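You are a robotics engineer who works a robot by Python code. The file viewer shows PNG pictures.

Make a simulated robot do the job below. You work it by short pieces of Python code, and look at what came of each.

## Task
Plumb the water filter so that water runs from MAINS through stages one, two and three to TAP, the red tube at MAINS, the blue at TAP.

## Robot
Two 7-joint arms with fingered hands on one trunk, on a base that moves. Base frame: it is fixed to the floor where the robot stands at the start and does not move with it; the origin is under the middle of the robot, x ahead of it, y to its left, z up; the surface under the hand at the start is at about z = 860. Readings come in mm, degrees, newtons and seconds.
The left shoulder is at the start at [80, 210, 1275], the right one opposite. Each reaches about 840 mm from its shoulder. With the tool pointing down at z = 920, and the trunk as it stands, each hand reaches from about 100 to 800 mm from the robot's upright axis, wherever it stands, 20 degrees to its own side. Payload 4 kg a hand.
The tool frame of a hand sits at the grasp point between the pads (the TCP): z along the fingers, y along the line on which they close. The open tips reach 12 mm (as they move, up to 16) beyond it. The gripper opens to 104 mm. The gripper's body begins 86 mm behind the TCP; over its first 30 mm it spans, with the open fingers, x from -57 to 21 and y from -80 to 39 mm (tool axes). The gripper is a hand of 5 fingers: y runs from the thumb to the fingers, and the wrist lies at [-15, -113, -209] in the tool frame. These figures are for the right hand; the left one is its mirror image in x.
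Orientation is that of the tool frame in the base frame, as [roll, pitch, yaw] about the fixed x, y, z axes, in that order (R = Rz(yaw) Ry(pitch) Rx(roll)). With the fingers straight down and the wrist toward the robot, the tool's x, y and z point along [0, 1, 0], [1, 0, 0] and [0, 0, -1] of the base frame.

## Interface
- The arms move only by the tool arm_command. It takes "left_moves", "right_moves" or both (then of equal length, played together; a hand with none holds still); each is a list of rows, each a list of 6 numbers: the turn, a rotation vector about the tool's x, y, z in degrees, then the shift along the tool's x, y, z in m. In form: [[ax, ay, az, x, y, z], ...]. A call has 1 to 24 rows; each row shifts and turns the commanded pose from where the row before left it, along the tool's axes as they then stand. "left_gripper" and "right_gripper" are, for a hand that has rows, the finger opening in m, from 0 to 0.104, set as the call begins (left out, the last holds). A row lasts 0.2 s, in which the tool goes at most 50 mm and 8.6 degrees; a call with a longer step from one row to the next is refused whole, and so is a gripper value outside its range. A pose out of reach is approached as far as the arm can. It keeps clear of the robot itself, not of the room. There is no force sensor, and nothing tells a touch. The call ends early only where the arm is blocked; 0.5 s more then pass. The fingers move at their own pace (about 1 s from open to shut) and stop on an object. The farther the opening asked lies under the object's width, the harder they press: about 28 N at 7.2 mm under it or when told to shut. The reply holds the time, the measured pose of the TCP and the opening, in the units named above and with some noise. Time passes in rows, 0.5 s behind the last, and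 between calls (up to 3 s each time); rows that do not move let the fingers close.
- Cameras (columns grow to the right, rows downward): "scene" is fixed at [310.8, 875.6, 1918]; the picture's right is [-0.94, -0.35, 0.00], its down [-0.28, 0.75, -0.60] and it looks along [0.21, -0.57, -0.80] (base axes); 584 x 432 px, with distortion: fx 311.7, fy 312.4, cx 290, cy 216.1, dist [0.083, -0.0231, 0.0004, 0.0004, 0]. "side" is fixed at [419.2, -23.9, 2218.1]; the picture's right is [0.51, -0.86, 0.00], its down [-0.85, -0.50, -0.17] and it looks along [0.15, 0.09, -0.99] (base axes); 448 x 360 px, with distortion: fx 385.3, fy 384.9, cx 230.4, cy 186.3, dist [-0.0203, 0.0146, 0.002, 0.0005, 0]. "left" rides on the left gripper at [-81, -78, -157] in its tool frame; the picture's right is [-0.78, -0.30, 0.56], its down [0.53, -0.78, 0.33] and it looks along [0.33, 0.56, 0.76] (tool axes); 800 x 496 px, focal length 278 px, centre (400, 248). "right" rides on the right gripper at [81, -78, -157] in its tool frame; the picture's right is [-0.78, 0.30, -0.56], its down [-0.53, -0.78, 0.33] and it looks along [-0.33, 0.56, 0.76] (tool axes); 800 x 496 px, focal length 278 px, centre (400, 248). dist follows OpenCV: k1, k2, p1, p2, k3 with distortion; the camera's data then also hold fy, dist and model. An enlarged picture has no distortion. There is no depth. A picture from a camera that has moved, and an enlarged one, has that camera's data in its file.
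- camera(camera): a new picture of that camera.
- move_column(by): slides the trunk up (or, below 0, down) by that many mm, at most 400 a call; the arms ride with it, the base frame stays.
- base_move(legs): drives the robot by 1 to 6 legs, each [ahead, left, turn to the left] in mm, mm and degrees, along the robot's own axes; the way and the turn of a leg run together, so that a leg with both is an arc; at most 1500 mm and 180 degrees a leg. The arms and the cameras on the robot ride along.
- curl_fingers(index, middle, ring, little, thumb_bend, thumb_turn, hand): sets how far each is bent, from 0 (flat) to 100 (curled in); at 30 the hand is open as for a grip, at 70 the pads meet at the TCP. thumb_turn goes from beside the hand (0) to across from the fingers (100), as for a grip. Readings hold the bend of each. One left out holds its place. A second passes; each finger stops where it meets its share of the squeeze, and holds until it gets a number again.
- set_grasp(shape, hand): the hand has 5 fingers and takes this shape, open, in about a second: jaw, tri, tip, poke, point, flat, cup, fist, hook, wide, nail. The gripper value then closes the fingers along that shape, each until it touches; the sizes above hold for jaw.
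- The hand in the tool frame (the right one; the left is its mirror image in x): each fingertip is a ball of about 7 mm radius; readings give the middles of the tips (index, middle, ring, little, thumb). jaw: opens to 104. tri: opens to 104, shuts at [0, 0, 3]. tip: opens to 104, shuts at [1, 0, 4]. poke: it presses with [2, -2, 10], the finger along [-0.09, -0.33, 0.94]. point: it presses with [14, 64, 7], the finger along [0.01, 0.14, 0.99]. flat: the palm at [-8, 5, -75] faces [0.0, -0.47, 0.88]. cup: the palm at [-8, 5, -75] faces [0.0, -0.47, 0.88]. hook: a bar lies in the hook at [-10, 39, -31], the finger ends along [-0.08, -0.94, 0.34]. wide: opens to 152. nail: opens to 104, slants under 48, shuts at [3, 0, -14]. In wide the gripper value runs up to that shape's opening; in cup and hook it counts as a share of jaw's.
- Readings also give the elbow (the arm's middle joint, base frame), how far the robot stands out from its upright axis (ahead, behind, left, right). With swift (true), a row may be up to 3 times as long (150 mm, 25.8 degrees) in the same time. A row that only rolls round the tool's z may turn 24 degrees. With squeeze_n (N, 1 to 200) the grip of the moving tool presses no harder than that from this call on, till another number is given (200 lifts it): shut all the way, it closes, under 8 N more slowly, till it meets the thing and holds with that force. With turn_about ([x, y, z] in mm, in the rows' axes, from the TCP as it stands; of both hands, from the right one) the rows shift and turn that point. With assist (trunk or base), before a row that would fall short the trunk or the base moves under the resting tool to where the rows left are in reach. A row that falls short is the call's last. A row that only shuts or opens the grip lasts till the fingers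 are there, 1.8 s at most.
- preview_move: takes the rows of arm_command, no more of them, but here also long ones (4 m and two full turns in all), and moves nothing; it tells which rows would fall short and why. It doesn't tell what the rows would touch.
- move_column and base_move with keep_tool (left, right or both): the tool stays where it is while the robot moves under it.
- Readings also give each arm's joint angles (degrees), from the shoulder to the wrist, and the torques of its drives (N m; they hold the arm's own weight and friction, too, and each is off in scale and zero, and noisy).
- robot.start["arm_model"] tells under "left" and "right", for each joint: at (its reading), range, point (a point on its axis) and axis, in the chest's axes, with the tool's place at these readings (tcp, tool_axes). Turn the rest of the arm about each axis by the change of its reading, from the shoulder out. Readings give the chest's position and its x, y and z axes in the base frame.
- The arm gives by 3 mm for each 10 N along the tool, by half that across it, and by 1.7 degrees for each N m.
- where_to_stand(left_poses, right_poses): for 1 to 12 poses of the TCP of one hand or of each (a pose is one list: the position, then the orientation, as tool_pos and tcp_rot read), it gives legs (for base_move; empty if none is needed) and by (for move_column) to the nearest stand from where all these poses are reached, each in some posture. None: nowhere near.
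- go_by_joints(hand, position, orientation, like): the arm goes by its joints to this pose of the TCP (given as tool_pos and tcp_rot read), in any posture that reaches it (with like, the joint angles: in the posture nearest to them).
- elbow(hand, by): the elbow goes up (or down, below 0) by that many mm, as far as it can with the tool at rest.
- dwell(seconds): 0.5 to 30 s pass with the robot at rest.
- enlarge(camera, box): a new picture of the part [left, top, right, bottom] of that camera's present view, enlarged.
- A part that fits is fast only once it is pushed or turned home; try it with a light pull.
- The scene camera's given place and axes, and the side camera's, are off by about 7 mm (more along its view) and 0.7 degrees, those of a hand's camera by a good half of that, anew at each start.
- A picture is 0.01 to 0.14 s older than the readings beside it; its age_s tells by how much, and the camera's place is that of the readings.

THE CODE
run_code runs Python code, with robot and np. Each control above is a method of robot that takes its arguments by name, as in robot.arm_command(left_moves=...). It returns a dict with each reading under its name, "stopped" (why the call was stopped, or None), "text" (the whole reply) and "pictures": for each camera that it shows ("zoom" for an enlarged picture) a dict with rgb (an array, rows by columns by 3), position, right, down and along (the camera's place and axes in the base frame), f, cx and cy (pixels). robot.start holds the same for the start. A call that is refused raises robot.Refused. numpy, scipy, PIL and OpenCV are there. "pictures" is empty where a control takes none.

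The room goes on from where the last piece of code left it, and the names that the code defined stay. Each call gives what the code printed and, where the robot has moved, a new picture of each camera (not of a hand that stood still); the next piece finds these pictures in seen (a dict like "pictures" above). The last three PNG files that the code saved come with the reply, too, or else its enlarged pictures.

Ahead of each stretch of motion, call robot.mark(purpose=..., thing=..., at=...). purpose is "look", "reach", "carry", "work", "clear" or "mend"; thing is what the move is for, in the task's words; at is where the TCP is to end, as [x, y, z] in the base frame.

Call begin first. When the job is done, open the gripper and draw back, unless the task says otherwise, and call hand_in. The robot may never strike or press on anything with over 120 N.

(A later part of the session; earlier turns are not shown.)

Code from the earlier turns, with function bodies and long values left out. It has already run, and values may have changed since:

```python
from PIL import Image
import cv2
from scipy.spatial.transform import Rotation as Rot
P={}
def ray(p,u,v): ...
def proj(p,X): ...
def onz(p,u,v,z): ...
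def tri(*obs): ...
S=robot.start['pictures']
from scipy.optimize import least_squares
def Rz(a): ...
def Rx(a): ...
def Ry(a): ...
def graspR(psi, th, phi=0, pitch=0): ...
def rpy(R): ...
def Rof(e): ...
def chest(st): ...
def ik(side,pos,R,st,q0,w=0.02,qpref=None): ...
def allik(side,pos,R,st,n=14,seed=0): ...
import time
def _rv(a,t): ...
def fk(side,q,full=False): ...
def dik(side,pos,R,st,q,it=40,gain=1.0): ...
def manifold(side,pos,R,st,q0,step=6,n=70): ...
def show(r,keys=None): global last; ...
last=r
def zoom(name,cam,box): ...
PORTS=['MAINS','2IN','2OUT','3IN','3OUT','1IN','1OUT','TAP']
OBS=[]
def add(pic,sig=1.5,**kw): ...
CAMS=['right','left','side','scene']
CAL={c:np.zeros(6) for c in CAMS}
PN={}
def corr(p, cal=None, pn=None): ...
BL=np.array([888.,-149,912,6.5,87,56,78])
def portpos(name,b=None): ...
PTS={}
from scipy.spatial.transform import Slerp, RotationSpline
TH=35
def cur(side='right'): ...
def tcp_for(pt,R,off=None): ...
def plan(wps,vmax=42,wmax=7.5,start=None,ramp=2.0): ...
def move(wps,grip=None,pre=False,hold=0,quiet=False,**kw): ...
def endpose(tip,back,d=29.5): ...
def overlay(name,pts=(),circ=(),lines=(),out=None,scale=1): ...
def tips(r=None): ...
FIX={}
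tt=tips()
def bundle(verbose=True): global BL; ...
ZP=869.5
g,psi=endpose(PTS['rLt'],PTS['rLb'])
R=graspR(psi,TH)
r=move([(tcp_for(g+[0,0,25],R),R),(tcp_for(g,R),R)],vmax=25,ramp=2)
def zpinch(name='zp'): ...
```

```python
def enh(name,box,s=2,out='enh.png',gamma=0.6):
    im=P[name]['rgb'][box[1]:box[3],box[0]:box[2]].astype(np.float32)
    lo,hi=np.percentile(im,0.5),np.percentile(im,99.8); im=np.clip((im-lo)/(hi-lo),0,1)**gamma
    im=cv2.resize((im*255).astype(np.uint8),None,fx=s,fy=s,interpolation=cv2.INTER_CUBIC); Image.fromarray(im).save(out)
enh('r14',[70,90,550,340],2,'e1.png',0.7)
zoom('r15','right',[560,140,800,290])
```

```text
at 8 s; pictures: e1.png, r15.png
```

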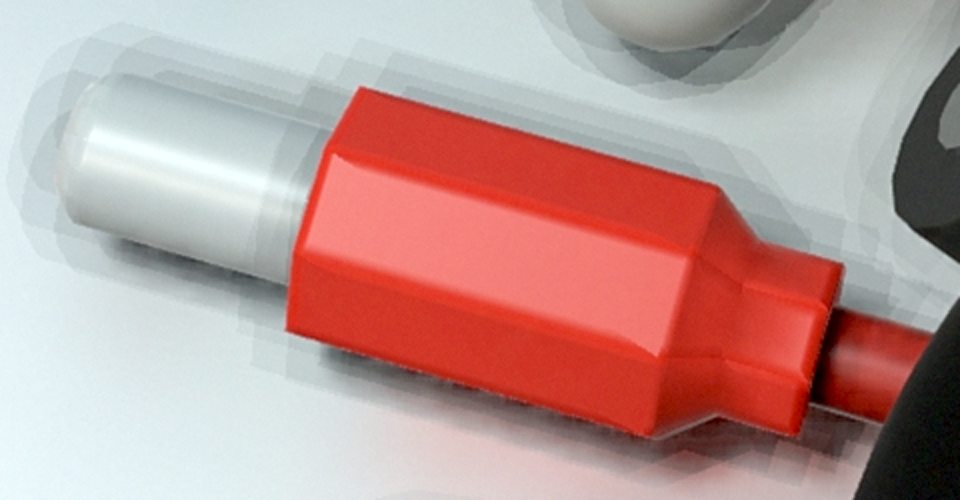

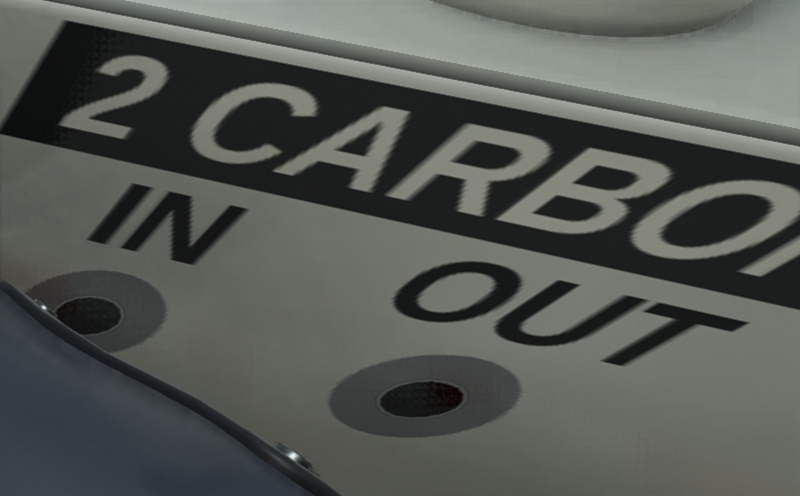

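```python
add('r15',2.5,_2OUT=(422,399),_2IN=(90,315),L2tl=(67,21),L2bl=(1,133))
bundle()
def plugframe(c,psi,pitch,roll): return np.array(c),Rz(psi)@Ry(-pitch)@Rx(roll)
def vert(c,Rp,s,r,ang):
    a=np.radians(ang); return c+Rp@np.array([s,r*np.sin(a),r*np.cos(a)])
E=lambda u,v:np.array([70+(u+.5)/2-.5,90+(v+.5)/2-.5])
front=[E(361,87),E(329,148),E(293,253),E(287,330)]; rear=[E(719,186),E(694,252),E(660,358),E(652,439)]; neck=[E(845,264),E(826,312),E(806,378),E(797,435)]
pc=corr(P['r14'])
def f(x):
    c,Rp=plugframe([x[0],x[1],ZP],x[2],x[3],x[4]); r=[]
    for k,a in enumerate((-45,0,45,90)):
        r+=[proj(pc,vert(c,Rp,0,x[5],a))-front[k],proj(pc,vert(c,Rp,-x[6],x[5],a))-rear[k],.4*(proj(pc,vert(c,Rp,-x[7],x[8],a))-neck[k])]
    return np.concatenate(r)
s=least_squares(f,[801,123,98,0,0,7.5,22,31,5]); print(s.x,np.abs(s.fun).max(),np.sqrt(np.diag(np.linalg.inv(s.jac.T@s.jac))))
x=s.x; c,Rp=plugframe([x[0],x[1],ZP],x[2],x[3],x[4])
print('tip',Rp.T@(onz(pc,101,163,ZP)-c),'tips in plug frame',[Rp.T@(t-c) for t in tips()[::4]])
for uv in (E(330,129),E(286,283),E(130,75),E(80,222)):
    o,d=ray(pc,*uv); n=np.cross(d,Rp[:,0]); n/=np.linalg.norm(n); print('stem r',(o-c)@n)
pc=corr(P['r15'])
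def onface(p,u,v,off=0):
    n=Rz(BL[3])[:,0]; o,d=ray(p,u,v); return o+d*((BL[:3]-o)@n+off)/(d@n)
for uv in ((381,404),(463,394),(329,407),(521,385)): print(np.linalg.norm(onface(pc,*uv)-portpos('2OUT')))
```

```text
block [ 895.41 -150.22  911.32    6.79   86.86   55.69   78.93] sd [1.19 0.96 1.48 0.15 0.34 0.29 0.36]
right [ 0.34  2.93  0.44 -0.12  0.04 -0.45] sd [0.73 0.7  1.21 0.1  0.09 0.11]
left [-2.69 -3.84  1.64  0.18 -0.1  -0.16] sd [1.9  1.77 1.52 0.16 0.15 0.13]
side [-0.28  0.45 -6.46 -0.14  0.26 -0.01] sd [4.67 4.7  8.27 0.21 0.22 0.31]
scene [-0.76  3.73 -8.47  0.06 -0.07  0.09] sd [4.31 4.14 5.7  0.18 0.18 0.21]
rms 0.45237794398402165 []
[802.45 122.26  98.54  -0.8    0.69   7.88  21.69  29.52   5.3 ] 1.5411230742455757 [0.11 0.11 0.46 0.97 0.92 0.06 0.09 0.15 0.19]
tip [16.91  0.79  0.23] tips in plug frame [array([-13.65, -23.71,  -0.31]), array([-13.71,  25.5 ,   0.17])]
stem r 4.622375425987701
stem r -4.6287627036793015
stem r 4.497920206787794
stem r -4.560219164709508
5.447724598618662
4.903906038981097
12.395499711518026
11.760120694923929
at 8 s; pictures: none, as the robot has not moved
```

```python
r=robot.arm_command(right_moves=[[0]*6],right_gripper=0.0); show(r); print(r['right_fingertips'],r['right_bend'])
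zpinch('r16')
```

```text
t 10.5
stopped None
right_tool_pos [803.6, 106.5, 874.3]
right_tcp_rot [179.8, -35.1, 98.3]
right_opening 7.9
right_joint angles [49.5, 41.5, -72.4, 69.1, 51.3, -36.9, 33.4]
right_elbow [472.1, -226.0, 1046.5]
[[1.8, 8.3, 4.0], [-9.1, -4.1, -56.0], [-25.5, -5.7, -64.4], [-36.1, -6.2, -70.3], [0.1, -15.1, 1.6]] [70.0, 100.0, 100.0, 100.0, 63.0, 100.0]
at 11 s; pictures: scene, right, side, r16.png
```

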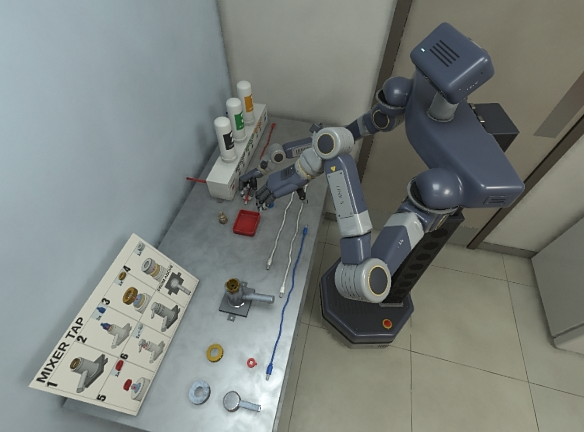

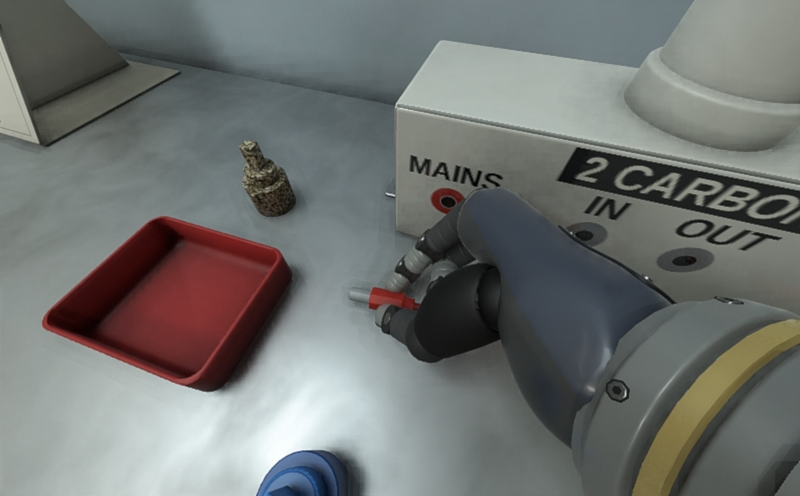

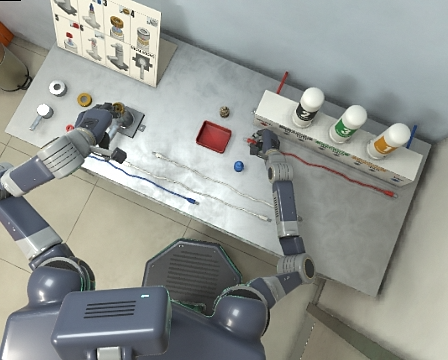

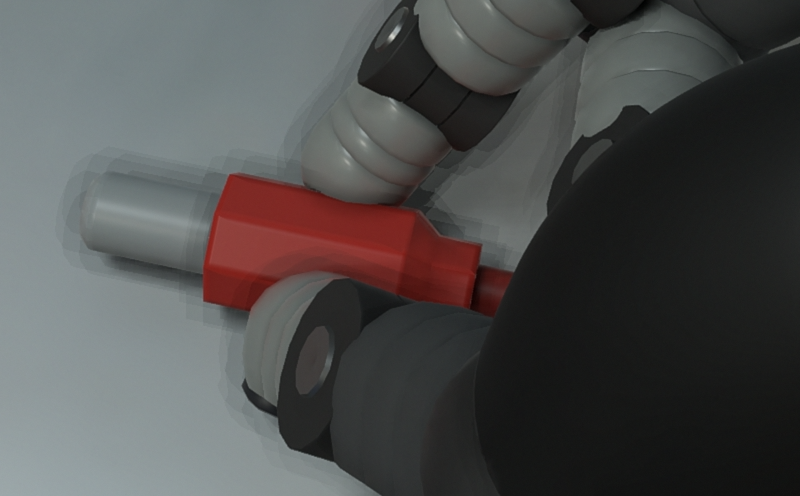

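```python
print(P['r14']['position'],P['r16']['position'],P['r14']['along'],P['r16']['along'])
from scipy.ndimage import map_coordinates, gaussian_filter
PL=dict(R=7.88,L=21.7,NL=29.5,NR=5.3,SR=4.58,SL=15.0,TL=16.7,TR=3.0)
def plug_edges(c,Rp,cam):
    # returns list of (s,r,angle,tangent kind,weight)
    v=Rp.T@(cam-c); a0=np.degrees(np.arctan2(v[1],v[2])); out=[]
    vis=lambda a: abs((a-a0+180)%360-180)<84
    for k in range(8):
        a=45*k
        if vis(a-22.5) or vis(a+22.5):
            w=1.0 if not(vis(a-22.5) and vis(a+22.5)) else .6
            for s in np.linspace(-1,-PL['L']+1,12): out.append((vert(0,np.eye(3),s,PL['R'],a),np.array([1.,0,0]),w))
        if vis(a+22.5):
            for s,r,w in((0,PL['R'],1),(-PL['L'],PL['R'],.4),(-PL['NL'],PL['NR'],1)):
                A=vert(0,np.eye(3),s,r,a);B=vert(0,np.eye(3),s,r,a+45)
                for t in(.2,.4,.6,.8): out.append((A+t*(B-A),(B-A)/np.linalg.norm(B-A),w))
    for sg in(-1,1):
        for s in np.linspace(2.5,PL['SL']-1,10): out.append((vert(0,np.eye(3),s,PL['SR'],a0+sg*88.5),np.array([1.,0,0]),.7))
    return out
def projN(p,X):
    d=X-p['position']; z=d@p['along']; return np.c_[p['cx']+p['f']*(d@p['right'])/z,p['cy']+p['f']*(d@p['down'])/z]
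def plug_lines(c,Rp,cam):
    v=Rp.T@(cam-c); a0=np.degrees(np.arctan2(v[1],v[2])); vis=lambda a: abs((a-a0+180)%360-180)<88; L=[]
    for k in range(8):
        a=45*k
        if vis(a-22.5) or vis(a+22.5): L.append([vert(c,Rp,0,PL['R'],a),vert(c,Rp,-PL['L'],PL['R'],a)])
        if vis(a+22.5):
            for s,r in((0,PL['R']),(-PL['L'],PL['R']),(-PL['NL'],PL['NR'])): L.append([vert(c,Rp,s,r,a),vert(c,Rp,s,r,a+45)])
    for sg in(-1,1): L.append([vert(c,Rp,0,PL['SR'],a0+sg*88.5),vert(c,Rp,PL['SL'],PL['SR'],a0+sg*88.5)])
    L.append([vert(c,Rp,PL['TL'],PL['TR'],a) for a in range(0,361,20)])
    return L
def fitplug(name,c,Rp,zfix=None,sig=(3,3,3,8,8,15),ranges=(14,9,6,4,3),mask=None,draw=True,flat=False):
    p=corr(P[name]); im=P[name]['rgb'].astype(np.float32); im=np.sqrt(im+8)*16
    im=gaussian_filter(im,(1.0,1.0,0)); c0=np.array(c,float); R0=Rp.copy(); x=np.zeros(6)
    pose=lambda x:(c0+R0@x[:3],R0@Rot.from_rotvec(np.radians(x[[5,4,3]])).as_matrix())
    for rg in ranges:
        c,Rp=pose(x); ed=plug_edges(c,Rp,p['position'])
        M=np.array([e[0] for e in ed]); Tn=np.array([e[1] for e in ed]); W=np.array([e[2] for e in ed])
        u=projN(p,c+M@Rp.T); t=projN(p,c+(M+.2*Tn)@Rp.T)-u; t/=np.linalg.norm(t,axis=1)[:,None]; n=np.c_[-t[:,1],t[:,0]]
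        ks=np.arange(-rg-1,rg+1.01,.5); prof=0
        for o in(-2,0,2):
            q=u[:,None]+ks[None,:,None]*n[:,None]+o*t[:,None]
            prof=prof+np.stack([map_coordinates(im[...,ch],[q[...,1],q[...,0]],order=1,mode='nearest') for ch in range(3)],-1)/3
        gr=np.linalg.norm(prof[:,4:]-prof[:,:-4],axis=-1); kk=ks[2:-2]
        j=(gr*np.exp(-.5*(kk/(rg*1.0))**2)).argmax(1); st=gr[np.arange(len(j)),j]; tgt=u+kk[j][:,None]*n
        w=W*np.clip(st/10,0,1)*(j>0)*(j<len(kk)-1)
        if mask is not None: w=w*~mask(u)
        def f(x):
            c,Rp=pose(x); r=((projN(p,c+M@Rp.T)-tgt)*n).sum(1)*w
            pr=[x/np.array(sig)*2]
            if zfix is not None: pr.append([(c[2]-zfix)*10])
            if flat: pr.append([np.degrees(np.arcsin(Rp[2,0]))*4])
            return np.r_[r,np.concatenate(pr)]
        s=least_squares(f,x,loss='cauchy',f_scale=max(1.,rg/4)); x=s.x
    c,Rp=pose(x); r=s.fun[:len(w)]
    sd=np.sqrt(np.diag(np.linalg.inv(s.jac.T@s.jac)))*2
    if draw: overlay(name,lines=plug_lines(c,Rp,p['position']))
    print(name,'front',c,'yaw/pitch/roll',Rot.from_matrix(Rp).as_euler('ZYX',degrees=True)*[1,-1,1],'inl',int(((np.abs(r)<1.2)&(w>.3)).sum()),'/',len(w),'sd',sd)
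    return c,Rp
c,Rp=plugframe([802.45,122.26,ZP],98.5,0,0)
c14,R14=fitplug('r14',c,Rp)
c,Rp=plugframe(onz(corr(P['r16']),222,238,ZP),94,0,0)
thumbmask=lambda u:((u[:,0]>245)&(u[:,1]>268+np.abs(u[:,0]-320)*.3))
c16,R16=fitplug('r16',c,Rp,mask=thumbmask)
print([R16.T@(t-c16) for t in tips()[::4]])
```

```text
[ 731.4   71.1 1047.8] [ 731.1   70.6 1049.8] [ 0.53  0.24 -0.81] [ 0.53  0.24 -0.81]
r14 front [801.74 121.89 870.98] yaw/pitch/roll [98.46 -0.83  3.55] inl 94 / 128 sd [0.24 0.26 0.57 0.98 1.82 1.18]
r16 front [796.7  120.66 872.31] yaw/pitch/roll [103.22  -0.1   -8.7 ] inl 96 / 128 sd [0.16 0.26 0.56 0.52 1.43 0.88]
[array([-12.34, -11.91,  -2.06]), array([-13.04,  11.24,   2.4 ])]
at 11 s; pictures: o_r14.png, o_r16.png
```

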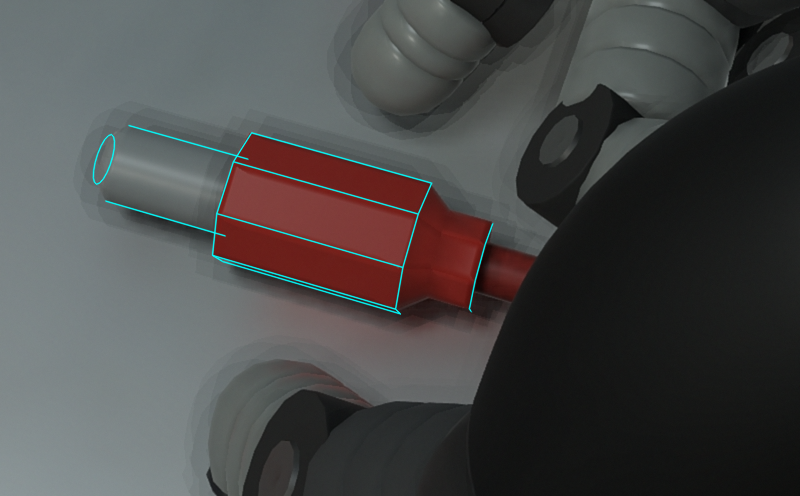

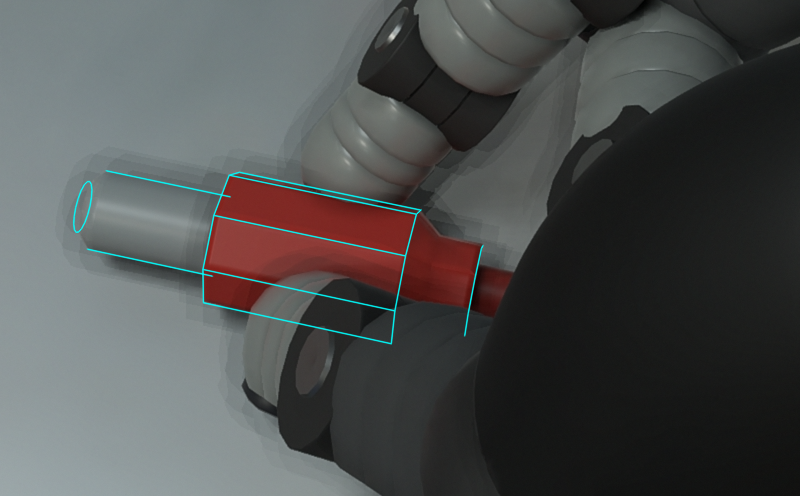

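```python
def inhand(name,c,Rp):
    p,R=P[name]['tcp']; return R.T@(c-p),R.T@Rp
HC,HR=inhand('r16',c16,R16); print(HC,HR[:,0])
def nvec(): return Rz(BL[3])[:,0]
def alignR(R,a_t,n):
    a=R@a_t; v=np.cross(a,n); s=np.linalg.norm(v)
    return Rot.from_rotvec(v/s*np.arctan2(s,a@n)).as_matrix()@R if s>1e-9 else R
def portpose(port,gap,phi=20,dz=0):
    # gap: distance of the plug's tip in front of the face
    n=nvec(); R=alignR(graspR(BL[3],TH,phi),HR[:,0],n)
    return portpos(port)-n*(gap+PL['TL'])-R@HC+[0,0,dz],R
def mid(R0,R1,t): return Slerp([0,1],Rot.from_matrix([R0,R1]))(t).as_matrix()
def stand(): return (np.array(last['chest position']),np.array(last['chest axes']).T)
p0,R0=cur(); p1,R1=portpose('MAINS',14)
print(p1,rpy(R1),dik('right',p1,R1,stand(),last['right_joint angles']))
wp=[(p0+[-4,0,25],mid(R0,R1,.04)),(np.array([790,95,922.]),mid(R0,R1,.5)),(p1-nvec()*12+[0,0,2],mid(R0,R1,.95)),(p1,R1)]
move(wp,pre=True);
```

```text
[11.13 -4.82 10.25] [ 0.81 -0.09  0.57]
[820.67  88.   911.97] [-156.54  -31.12  -11.22] (array([ -9.02,  38.39,  -4.75,  63.15, -28.73, -89.66, 137.28]), np.float64(8.272642589488313e-13), array([ 456.25,  -34.35, 1028.1 ]), np.float64(25.341359277297684))
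16 rows; every row is in reach
right fingertips at the last pose, as now bent (base frame): [[825.0, 82.0, 906.0], [782.0, 77.0, 952.0], [764.0, 79.0, 951.0], [752.0, 79.0, 949.0], [821.0, 103.0, 914.0]]
at 11 s; pictures: scene, side
```

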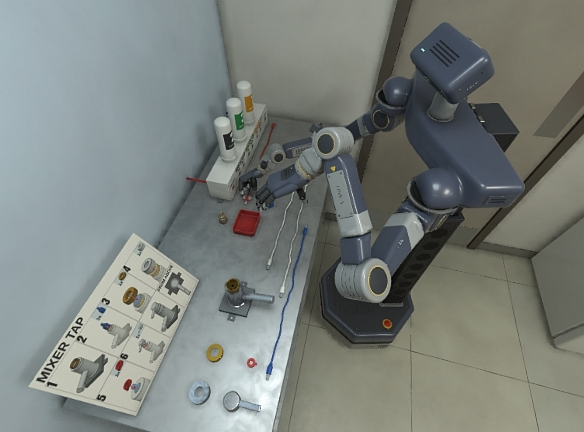

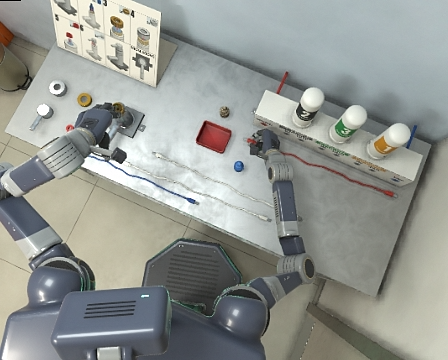

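```python
robot.mark(purpose="carry",thing="red tube to MAINS",at=[float(x) for x in p1])
r=move(wp); print(r['right_fingertips'])
def zport(name): return zoom(name,'right',[300,243,433,326])
zport('r17')
def zat(name,cam,X,w=None):
    base=dict(S[cam]) if cam in('scene','side') else robot.camera(camera=cam)['pictures'][cam]
    H,W=base['rgb'].shape[:2]; w=w or W/6; h=w*H/W; u,v=proj(base,X)
    l=min(max(u-w/2,0),W-w); t=min(max(v-h/2,0),H-h)
    return zoom(name,cam,[l,t,l+w,t+h])
zat('c9','scene',portpos('MAINS'));
```

```text
t 14.2
stopped None
right_tool_pos [820.0, 88.8, 910.9]
right_tcp_rot [-156.7, -31.1, -10.9]
right_opening 0.3
right_joint angles [10.4, 43.9, -42.5, 63.6, -5.5, -94.0, 150.6]
right_elbow [505.3, -95.6, 1049.4]
rows 16 err [-0.67  0.8  -1.07] [-0.13  0.05  0.23]
[[2.1, 3.2, 3.9], [-8.8, -4.9, -48.8], [-25.0, -7.9, -56.9], [-35.4, -7.5, -62.5], [-0.4, -5.8, 2.8]]
at 16 s; pictures: scene, right, side, r17.png, c9.png
```

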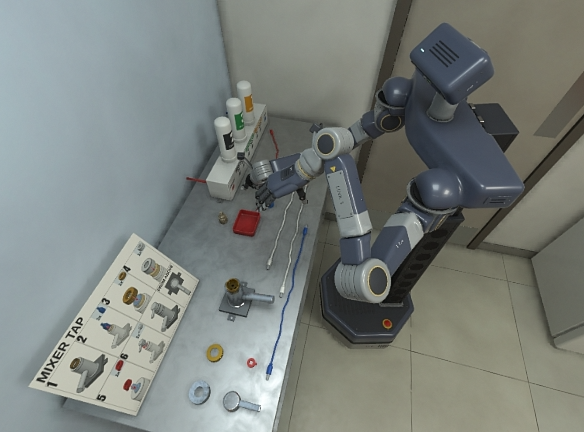

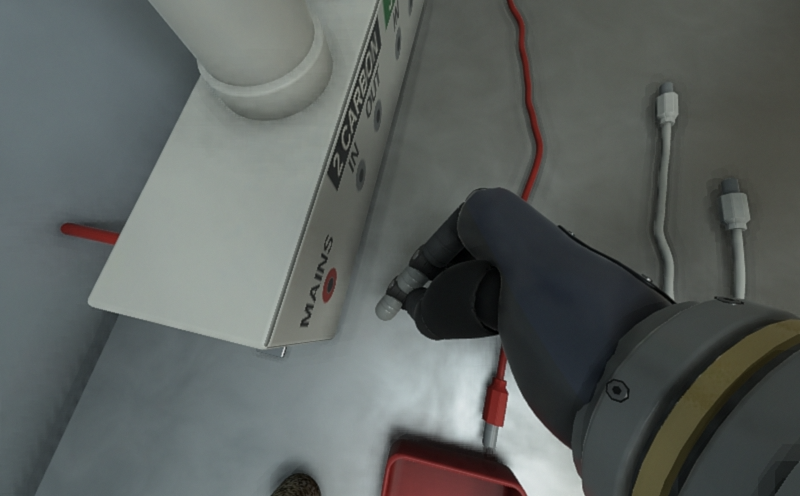

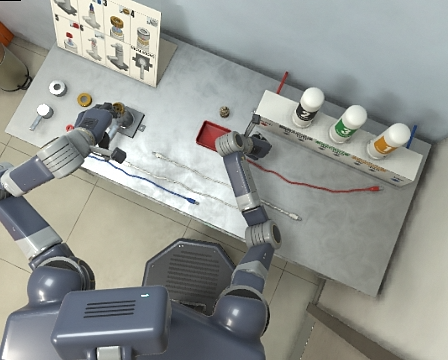

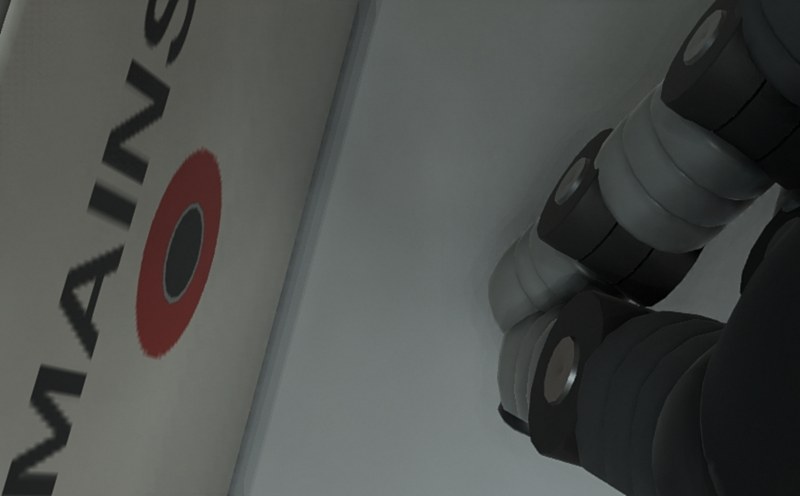

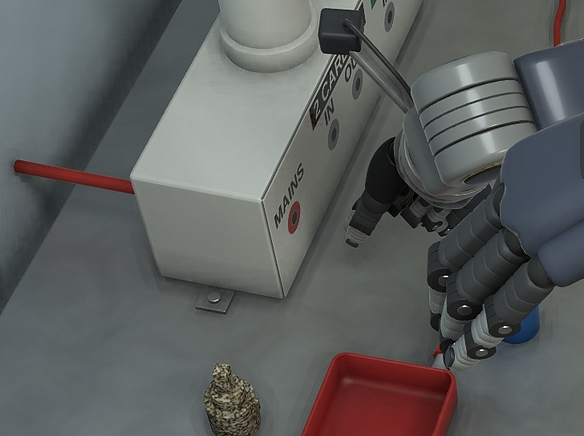

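```python
zoom('r18','right',[425,365,558,460])
zoom('s4','side',[225,120,405,230])
zoom('c10','scene',[230,110,330,215])
```

```text
at 16 s; pictures: r18.png, s4.png, c10.png
```

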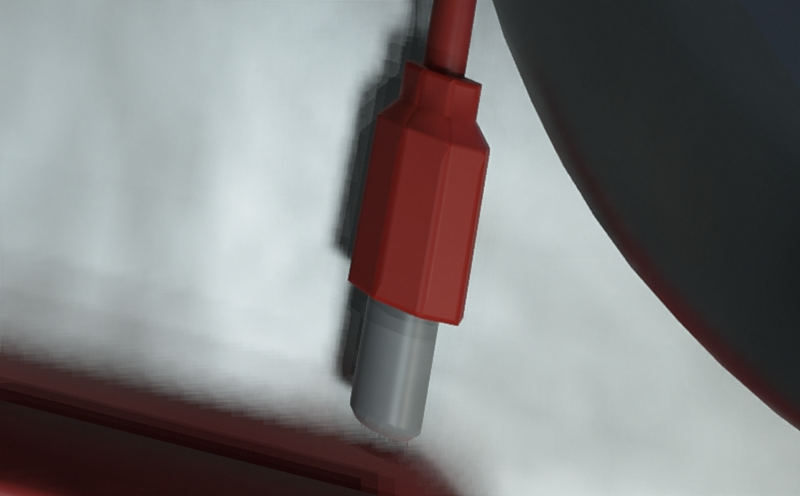

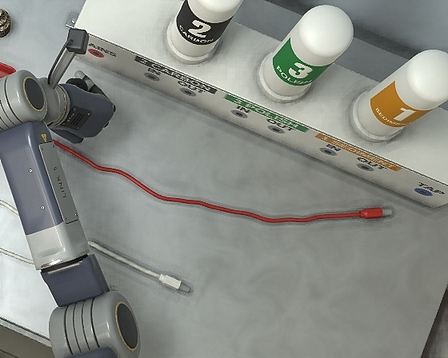

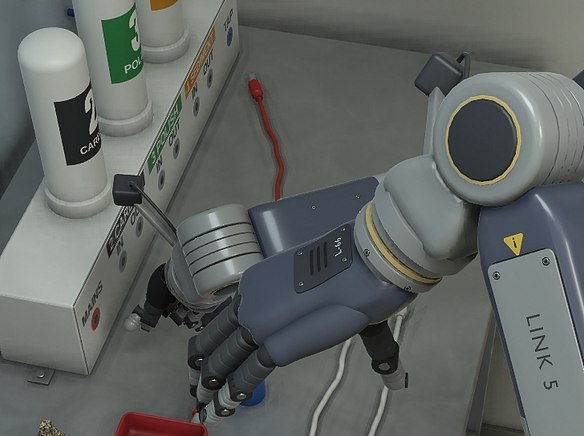

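```python
import glob
print(sorted(glob.glob('*.png'))[-30:])
add('r17',2.5,MAINS=(183,254))
add('c9',MAINS=(295,217),_2IN=(334,135),_2OUT=(358,84),_3IN=(389,17),screw=(214,297),cbl=(285,298),ctl=(262,197))
pc=corr(P['r18'])
t=onz(pc,383,432,ZP); b=onz(pc,443,72,ZP); print('red L',t,b,np.linalg.norm(t-b),endpose(t,b))
ps=corr(P['s4'])
t=onz(ps,392,212,ZP); b=onz(ps,358,214,ZP); print('red R',t,b,endpose(t,b),(portpos('TAP')-endpose(t,b)[0])@nvec())
print([onz(ps,u,v,865).round(0) for u,v in [(56,146),(96,166),(128,175),(160,197),(200,203),(265,219),(305,219),(330,216)]])
print('cartridge top',tri((corr(P['r13']),340,288),(corr(dict(S['left'],cam='left',t=0.0,tcp=P['l1']['tcp'])),503,218),(corr(P['c1']),245,134)))
pr=corr(P['r13']); 
for z in (885,890): print([onz(pr,u,v,z).round(0) for u,v in [(231,310),(543,260),(400,90),(365,477)]])
print('tray',[onz(corr(P['c9']),u,v,885).round(0) for u,v in [(338,352),(457,374)]])
zoom('r19','right',[560,0,800,310]);
```

```text
['c8.png', 'e1.png', 'o_c6.png', 'o_r10.png', 'o_r11.png', 'o_r14.png', 'o_r16.png']
red L [728.9  166.55 869.5 ] [731.91 120.05 869.5 ] 46.594032366835656 (array([730.81, 137.11, 869.5 ]), np.float64(93.70410104248315))
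red R [ 891.89 -384.07  869.5 ] [ 864.22 -343.27  869.5 ] (array([ 875.33, -359.66,  869.5 ]), np.float64(-55.85798617928405)) 44.68492992344241
[array([730.,  81., 865.]), array([734.,  16., 865.]), array([746., -30., 865.]), array([741., -86., 865.]), array([ 763., -140.,  865.]), array([ 791., -232.,  865.]), array([ 820., -282.,  865.]), array([ 842., -311.,  865.])]
cartridge top (array([692.99,  95.77, 912.94]), [3.8, 6.1, 4.8])
[array([683., 113., 885.]), array([702.,  84., 885.]), array([709., 107., 885.]), array([677.,  92., 885.])]
[array([684., 112., 890.]), array([702.,  83., 890.]), array([709., 106., 890.]), array([678.,  91., 890.])]
tray [array([794., 182., 885.]), array([708., 171., 885.])]
at 16 s; pictures: r19.png
```

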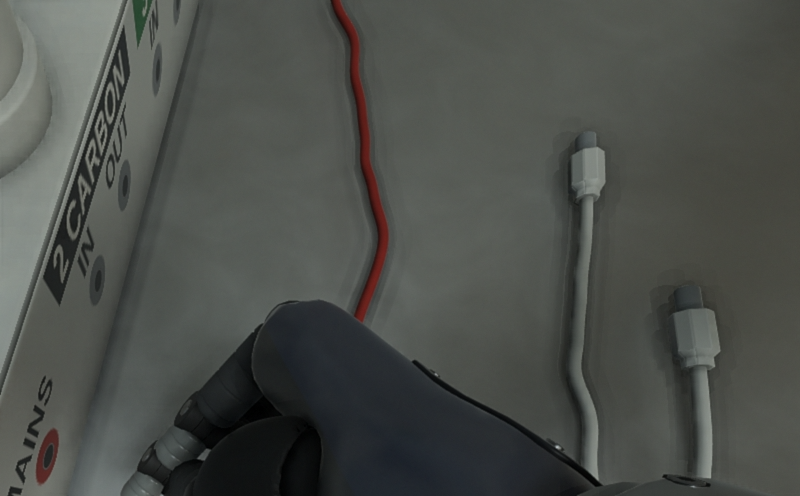

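```python
c,Rp=plugframe(onz(corr(P['r18']),408,298,ZP),93.7,0,20)
cL,RL=fitplug('r18',c,Rp,zfix=ZP,flat=True,sig=(3,3,3,8,8,30),draw=False)
psi=np.degrees(np.arctan2(RL[1,0],RL[0,0])); g=cL-15.5*RL[:,0]; g[2]=ZP+1.0
TH=10; PINCH=np.array([0,0,3.0]); R=graspR(psi,TH); print(g,psi)
robot.mark(purpose="mend",thing="red tube",at=[float(x) for x in tcp_for(g,R)])
r=robot.set_grasp(shape="tri",hand="right"); show(r,['t','right_fingertips'])
p0,R0=cur()
wp=[(p0+[-25,5,30],mid(R0,R,.2)),(tcp_for(g+[12,0,72],R),mid(R0,R,.8)),(tcp_for(g+[0,0,55],R),R)]
r=move(wp,grip=30); print(r['right_fingertips'])
zoom('r20','right',[325,255,485,354]);
zat('c11','scene',g);
```

```text
r18 front [731.4  149.09 873.92] yaw/pitch/roll [93.26 -0.05 -2.48] inl 95 / 104 sd [0.17 0.11 0.96 0.4  0.54 1.54]
[732.28 133.62 870.5 ] 93.26241406130343
t 16.7
right_fingertips [[7.3, 54.3, 4.1], [-10.7, 52.6, 5.2], [-25.3, -7.7, -56.7], [-35.4, -7.5, -62.5], [-0.8, -54.3, 3.4]]
t 20.7
stopped None
right_tool_pos [733.4, 133.1, 927.9]
right_tcp_rot [-180.0, -10.3, 93.0]
right_opening 29.8
right_joint angles [35.9, 42.7, -70.9, 90.3, 13.9, -75.8, 62.9]
right_elbow [497.3, -189.9, 1047.9]
rows 16 err [ 1.09  0.   -0.55] [ 0.3   0.02 -0.26]
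[[9.0, 22.0, 4.2], [-9.0, 22.0, 4.0], [-24.9, -7.0, -54.1], [-35.5, -8.9, -61.2], [0.4, -22.7, 2.9]]
at 21 s; pictures: scene, right, side, r20.png, c11.png
```

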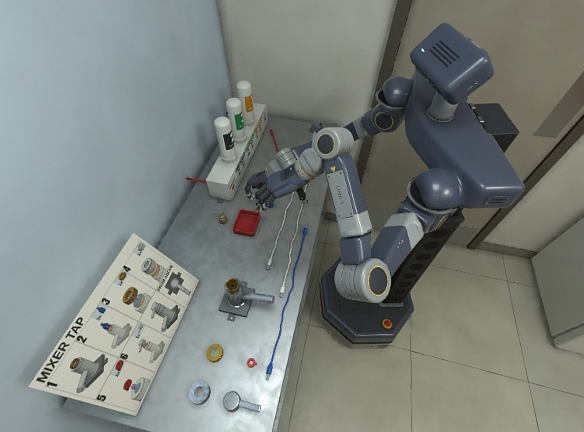

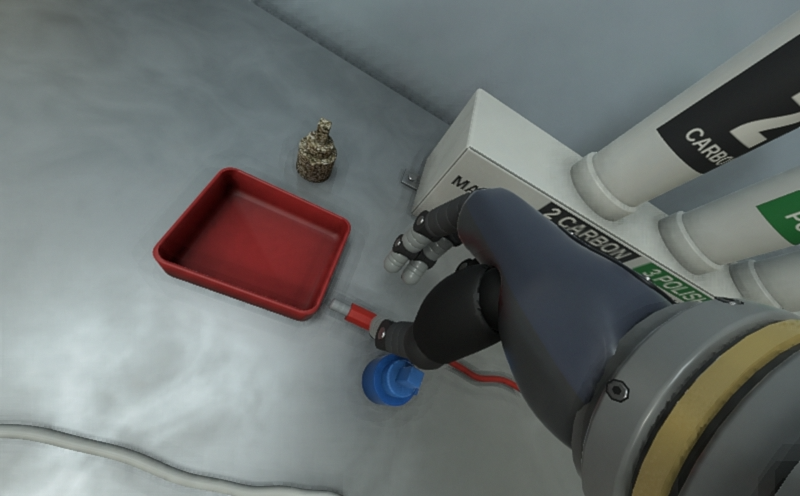

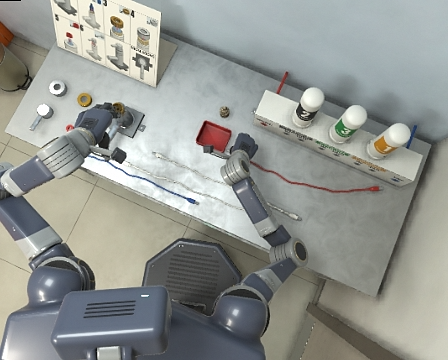

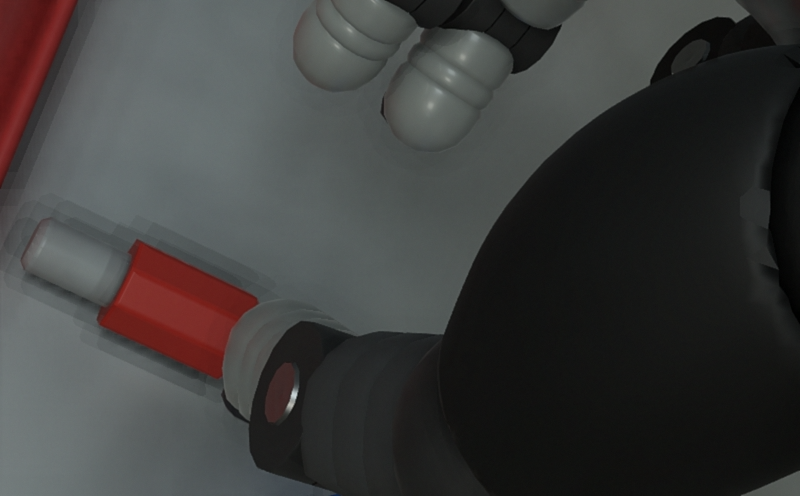

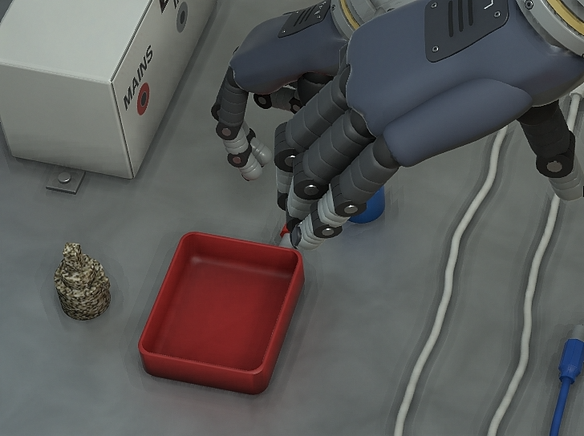

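```python
import inspect
def fitplug(names,c,Rp,zfix=None,sig=(3,3,3,8,8,15),ranges=(14,9,6,4,3),masks=None,draw=True,flat=False,quiet=False):
    if isinstance(names,str): names=[names]; masks=[masks]
    masks=masks or [None]*len(names)
    ps=[corr(P[n]) for n in names]; ims=[gaussian_filter(np.sqrt(P[n]['rgb'].astype(np.float32)+8)*16,(1.0,1.0,0)) for n in names]
    c0=np.array(c,float); R0=Rp.copy(); x=np.zeros(6)
    pose=lambda x:(c0+R0@x[:3],R0@Rot.from_rotvec(np.radians(x[[5,4,3]])).as_matrix())
    for rg in ranges:
        c,Rp=pose(x); D=[]
        for p,im,mask in zip(ps,ims,masks):
            ed=plug_edges(c,Rp,p['position'])
            M=np.array([e[0] for e in ed]); Tn=np.array([e[1] for e in ed]); W=np.array([e[2] for e in ed])
            u=projN(p,c+M@Rp.T); t=projN(p,c+(M+.2*Tn)@Rp.T)-u; t/=np.linalg.norm(t,axis=1)[:,None]; n=np.c_[-t[:,1],t[:,0]]
            ks=np.arange(-rg-1,rg+1.01,.5); prof=0
            for o in(-2,0,2):
                q=u[:,None]+ks[None,:,None]*n[:,None]+o*t[:,None]
                prof=prof+np.stack([map_coordinates(im[...,ch],[q[...,1],q[...,0]],order=1,mode='nearest') for ch in range(3)],-1)/3
            gr=np.linalg.norm(prof[:,4:]-prof[:,:-4],axis=-1); kk=ks[2:-2]
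            j=(gr*np.exp(-.5*(kk/(rg*1.0))**2)).argmax(1); st=gr[np.arange(len(j)),j]; tgt=u+kk[j][:,None]*n
            w=W*np.clip(st/10,0,1)*(j>0)*(j<len(kk)-1)
            if mask is not None: w=w*~mask(u)
            D.append((p,M,tgt,n,w))
        fs=max(1.,rg/4)
        def f(x):
            c,Rp=pose(x); r=np.concatenate([((projN(p,c+M@Rp.T)-tgt)*n).sum(1)*w for p,M,tgt,n,w in D])
            r=np.sign(r)*fs*np.sqrt(np.log1p((r/fs)**2))
            pr=[x/np.array(sig)*2]
            if zfix is not None: pr.append([(c[2]-zfix)*20])
            if flat: pr.append([np.degrees(np.arcsin(Rp[2,0]))*10])
            return np.r_[r,np.concatenate(pr)]
        s=least_squares(f,x); x=s.x
    c,Rp=pose(x); w=np.concatenate([d[4] for d in D]); r=s.fun[:len(w)]
    sd=np.sqrt(np.diag(np.linalg.inv(s.jac.T@s.jac)))*2
    if draw:
        for nm,p in zip(names,ps): overlay(nm,lines=plug_lines(c,Rp,p['position']))
    if not quiet: print(names,'front',c,'yaw/pitch/roll',Rot.from_matrix(Rp).as_euler('ZYX',degrees=True)*[1,-1,1],'inl',int(((np.abs(r)<1.0)&(w>.3)).sum()),'/',len(w),'sd',sd)
    return c,Rp
m20=lambda u:(u[:,0]>222+np.clip(370-u[:,1],0,100)*.4)
c,Rp=plugframe(onz(corr(P['r20']),118,281,871),93.3,0,0)
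c20,R20=fitplug('r20',c,Rp,masks=m20,draw=False)
print(tri((corr(P['r20']),*proj(corr(P['r20']),c20)),(corr(P['r18']),*proj(corr(P['r18']),cL))))
fitplug(['r18','r20'],c20,R20,masks=[None,m20]);
```

```text
['r20'] front [726.5  152.36 870.45] yaw/pitch/roll [95.21  5.75  3.64] inl 62 / 104 sd [0.54 0.56 1.69 1.25 3.37 1.94]
(array([728.51, 151.3 , 864.07]), [0.3, 0.3])
['r18', 'r20'] front [725.89 152.43 872.65] yaw/pitch/roll [94.68  3.82  0.34] inl 90 / 208 sd [0.15 0.08 0.18 0.34 0.85 1.43]
at 21 s; pictures: o_r18.png, o_r20.png
```

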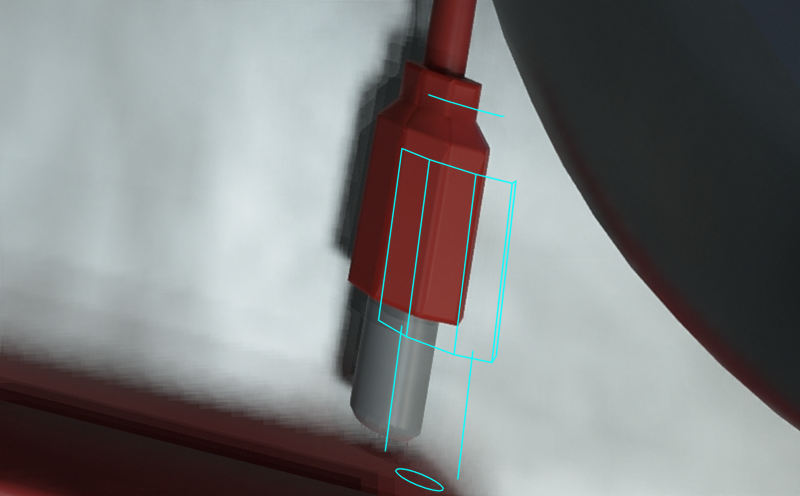

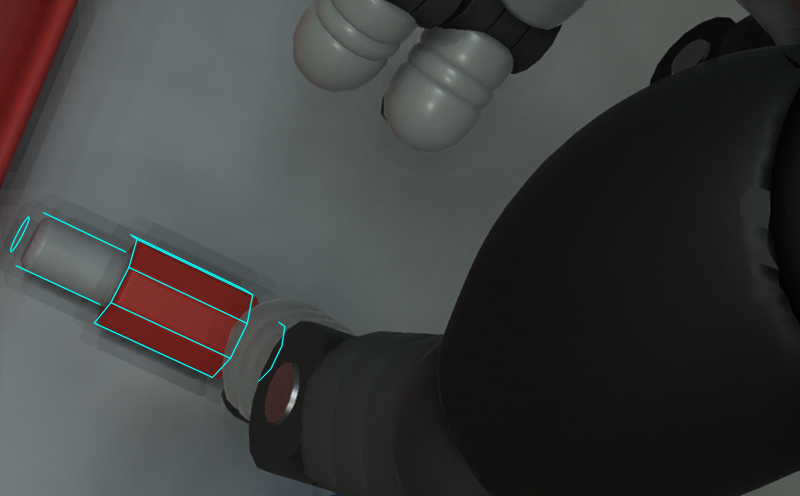

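```python
zoom('r21','right',[385,125,518,208])
zoom('r22','right',[535,195,715,307])
enh('r20',[0,180,320,400],3,'e1.png',0.7)
```

```text
at 21 s; pictures: r21.png, r22.png, e1.png
```

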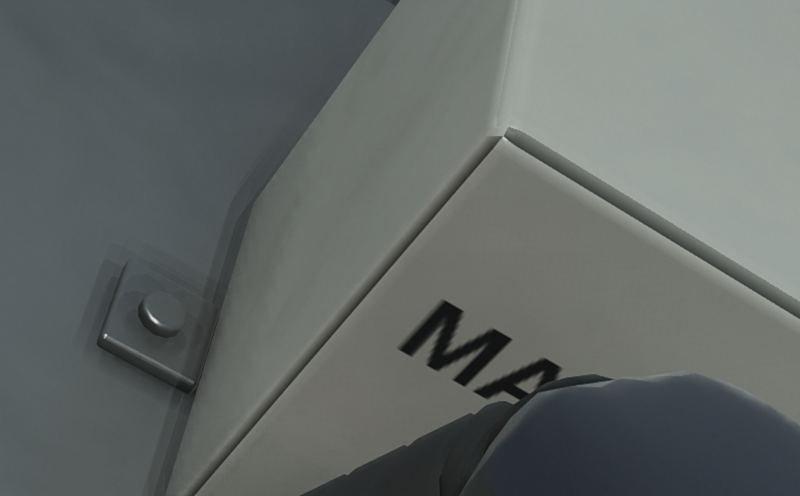

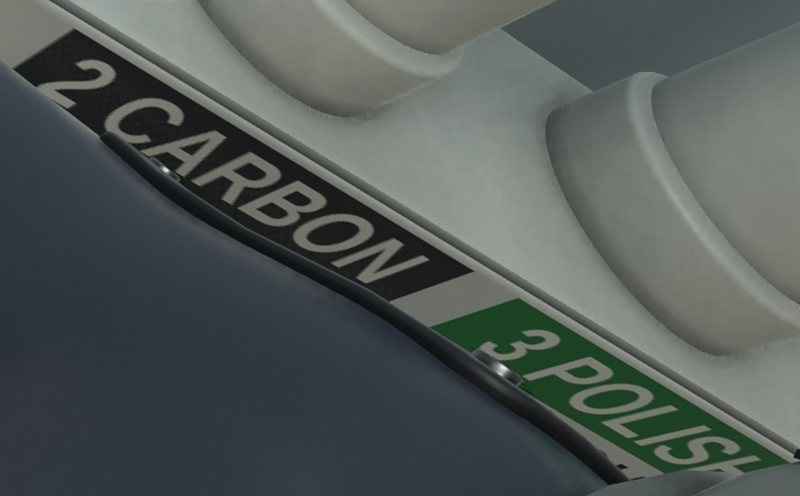

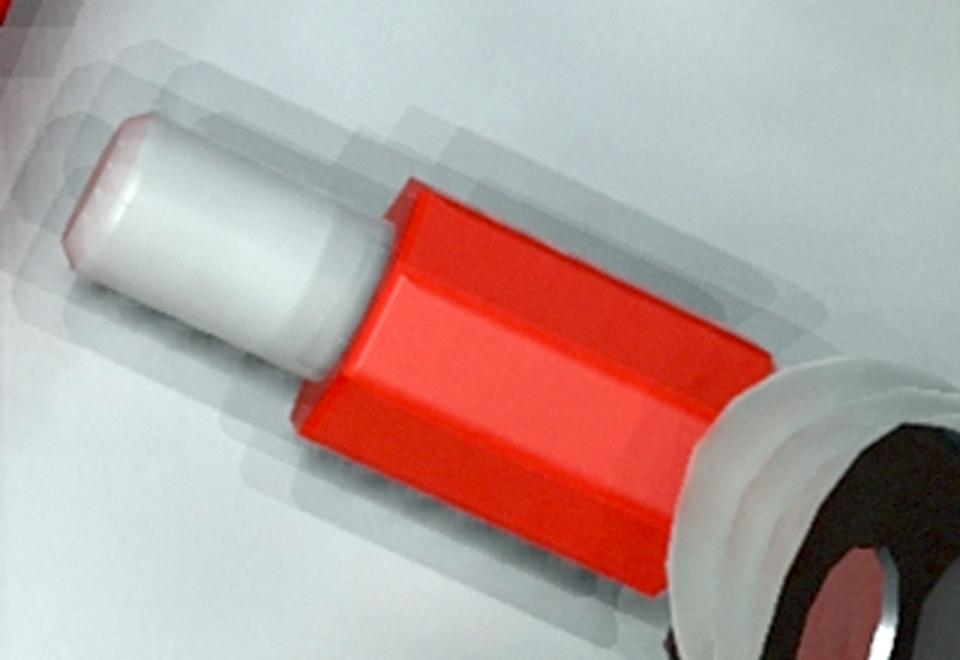

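```python
add('r21',3,ctl=(504,137),screw=(162,313))
add('r22',2.5,L2tl=(75,29),L2tr=(473,271),L3tl=(518,297),L2br=(390,301))
add('r19',2,_2IN=(97,280),_2OUT=(124,184),_3IN=(157,68),L2tl=(43,272),L2bl=(58,305),L2tr=(120,22),L2br=(129,66)); add('r19',2,MAINS=(48,456))
u18=proj(corr(P['r18']),cL); add('r18',2,rL2f=tuple(u18)); add('r20',2,rL2f=(116.3,281.3))
u14=proj(corr(P['r14']),c14-PL['NL']*R14[:,0]); add('r14',3,rLb=tuple(u14)); u14=proj(corr(P['r14']),c14+PL['TL']*R14[:,0]); add('r14',3,rLt=tuple(u14))
tt=tips(); FIX['i20']=tt[0]; FIX['m20']=tt[1]; add('r20',7,i20=(338,47),m20=(430,105))
def bundle(verbose=True,nfev=10):
    global BL
    names=sorted({o[1] for o in OBS if o[1] not in PORTS and o[1] not in FIX})
    for n in names:
        if n not in PTS: PTS[n]=tri(*[(corr(P[o[0]]),o[2],o[3]) for o in OBS if o[1]==n])[0]
    keys=sorted({(P[o[0]]['cam'],P[o[0]]['t']) for o in OBS if P[o[0]]['cam'] in('left','right')})
    x0=np.r_[BL,np.concatenate([CAL[c] for c in CAMS]),np.concatenate([PN.get(k,np.zeros(6)) for k in keys]),np.concatenate([PTS[n] for n in names])]
    pics=sorted({o[0] for o in OBS}); by={k:[i for i,o in enumerate(OBS) if o[0]==k] for k in pics}
    UV=np.array([o[2:4] for o in OBS],float); SG=np.array([o[4] for o in OBS],float)
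    def unpack(x):
        cal={c:x[7+6*i:13+6*i] for i,c in enumerate(CAMS)}; o=31
        pn={k:x[o+6*i:o+6*i+6] for i,k in enumerate(keys)}; o+=6*len(keys)
        return x[:7],cal,pn,{n:x[o+3*i:o+3*i+3] for i,n in enumerate(names)}
    cache={}
    def cc(k,cal,pn,use):
        p=P[k]; key=(k,use,cal[p['cam']].tobytes(),pn[(p['cam'],p['t'])].tobytes() if use and (p['cam'],p['t']) in pn else 0)
        if key not in cache: cache[key]=corr(p,cal,pn if use else {})
        return cache[key]
    def f(x):
        b,cal,pn,pts=unpack(x); r=np.zeros((len(OBS),2))
        pp={n:portpos(n,b) for n in PORTS}; pp.update(pts); pp.update(FIX)
        for k in pics:
            ii=by[k]; r[ii]=projN(cc(k,cal,pn,True),np.array([pp[OBS[i][1]] for i in ii]))
            for i in ii:
                if OBS[i][1] in FIX and P[k]['cam']=='right': r[i]=proj(cc(k,cal,pn,False),FIX[OBS[i][1]])
        r=((r-UV)/SG[:,None]).ravel(); r=[np.sign(r)*np.sqrt(8*(np.sqrt(1+r*r/4)-1))]
        for c in CAMS: r.append(cal[c]/(np.array([3,3,4,.35,.35,.35]) if c in('left','right') else np.array([5,5,10,.6,.6,.6])))
        for k in keys: r.append(pn[k]/np.array([.7,.7,.7,.12,.12,.12]))
        return np.concatenate(r)
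    s=least_squares(f,x0,x_scale='jac',max_nfev=nfev,diff_step=None)
    b,cal,pn,pts=unpack(s.x); BL=b.copy(); CAL.update(cal); PN.update(pn); PTS.update(pts)
    cov=np.linalg.pinv(s.jac.T@s.jac); sd=np.sqrt(np.diag(cov))
    if verbose:
        print('block',BL,'sd',sd[:7]); 
        for i,c in enumerate(CAMS[:1]): print(c,CAL[c],'sd',sd[7+6*i:13+6*i])
        rr=s.fun[:2*len(OBS)].reshape(-1,2); print('rms',np.sqrt((rr**2).mean()),[(o[0],o[1],x.round(1)) for o,x in zip(OBS,rr) if np.abs(x).max()>2])
t0=time.time(); bundle(); print(time.time()-t0)
for n in ('rL2f','rLt','rLb','w1Rt','w1Rb','w2Rt','w2Rb','screw','cbl','ctl'): print(n,PTS[n])
for k,v in PN.items(): print(k,v)
```

```text
block [ 896.2  -150.9   910.44    6.83   87.01   55.79   78.95] sd [0.94 0.7  1.21 0.17 0.32 0.27 0.36]
right [ 1.46  2.84  1.52 -0.14  0.04 -0.37] sd [0.54 0.61 1.12 0.12 0.1  0.14]
rms 0.5134205442775873 []
2.8184502124786377
rL2f [729.19 149.5  867.37]
rLt [800.37 138.39 868.4 ]
rLb [807.5   92.72 868.38]
w1Rt [ 644.01 -189.77  868.44]
w1Rb [ 639.51 -143.15  867.  ]
w2Rt [ 586.05 -100.25  867.89]
w2Rb [578.85 -53.82 868.32]
screw [910.44 154.25 866.11]
cbl [863.48 134.78 863.52]
ctl [864.31 134.18 967.19]
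('left', 0.0) [ 0.17 -0.04  0.09 -0.02  0.01 -0.  ]
('left', 3.0) [ 0.07  0.04  0.01  0.02 -0.    0.02]
('right', 0.0) [-0.13  0.04 -0.08  0.01  0.05  0.09]
('right', 3.0) [-0.28 -0.14 -0.13 -0.02  0.06  0.1 ]
('right', 6.4) [ 0.06 -0.1   0.16 -0.01 -0.01 -0.02]
('right', 8.0) [-0.49  0.45  0.12 -0.06 -0.01  0.02]
('right', 14.2) [-0.1  -0.11 -1.06  0.07  0.   -0.07]
('right', 20.7) [ 0.45 -0.44  0.89  0.03 -0.08 -0.09]
at 21 s; pictures: none, as the robot has not moved
```

```python
ZP=868.0; ZT=860.4
def cur(side='right'):
    p,R=np.array(last[side+'_tool_pos'],float),Rof(last[side+'_tcp_rot']); n=PN.get((side,last['t']))
    if n is not None: p=p+n[:3]; R=Rot.from_rotvec(np.radians(n[3:])).as_matrix()@R
    return p,R
def tips(r=None):
    p,R=cur(); return [p+R@np.array(t) for t in last['right_fingertips']]
c,Rp=plugframe(PTS['rL2f'],93.3,0,0)
cL,RL=fitplug(['r18','r20'],c,Rp,masks=[None,m20],ranges=(8,6,4,3),zfix=ZP,flat=True,draw=False)
psi=np.degrees(np.arctan2(RL[1,0],RL[0,0])); g=cL-15.5*RL[:,0]
TH=7; R=graspR(psi,TH,-3); pt=tcp_for(g,R); pt[2]=871.0; print(pt)
r=move([(pt+[0,0,20],R),(pt,R)],vmax=20,ramp=2); print([t.round(1) for t in tips()])
def zpinch(name): return zoom(name,'right',[325,250,458,333])
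zpinch('r23'); zoom('r24','right',[390,85,590,209]);
```

```text
['r18', 'r20'] front [729.34 149.42 867.97] yaw/pitch/roll [93.18 -0.02 -1.42] inl 139 / 208 sd [0.06 0.07 0.08 0.29 0.19 1.07]
[730.06 133.57 871.  ]
t 22.1
stopped None
right_tool_pos [729.7, 134.8, 871.9]
right_tcp_rot [176.8, -7.0, 93.6]
right_opening 30.4
right_joint angles [35.9, 37.8, -76.5, 85.1, 4.0, -69.1, 66.5]
right_elbow [480.1, -183.2, 1035.8]
rows 5 err [-0.36  1.23  0.9 ] [ 0.02 -0.18  0.03]
[array([751.3, 145.5, 870.1]), array([752.4, 127.6, 868.1]), array([721.7, 103. , 922.1]), array([720.1,  91.5, 927.7]), array([707.2, 134.3, 867.8])]
at 22 s; pictures: scene, right, side, r23.png, r24.png
```

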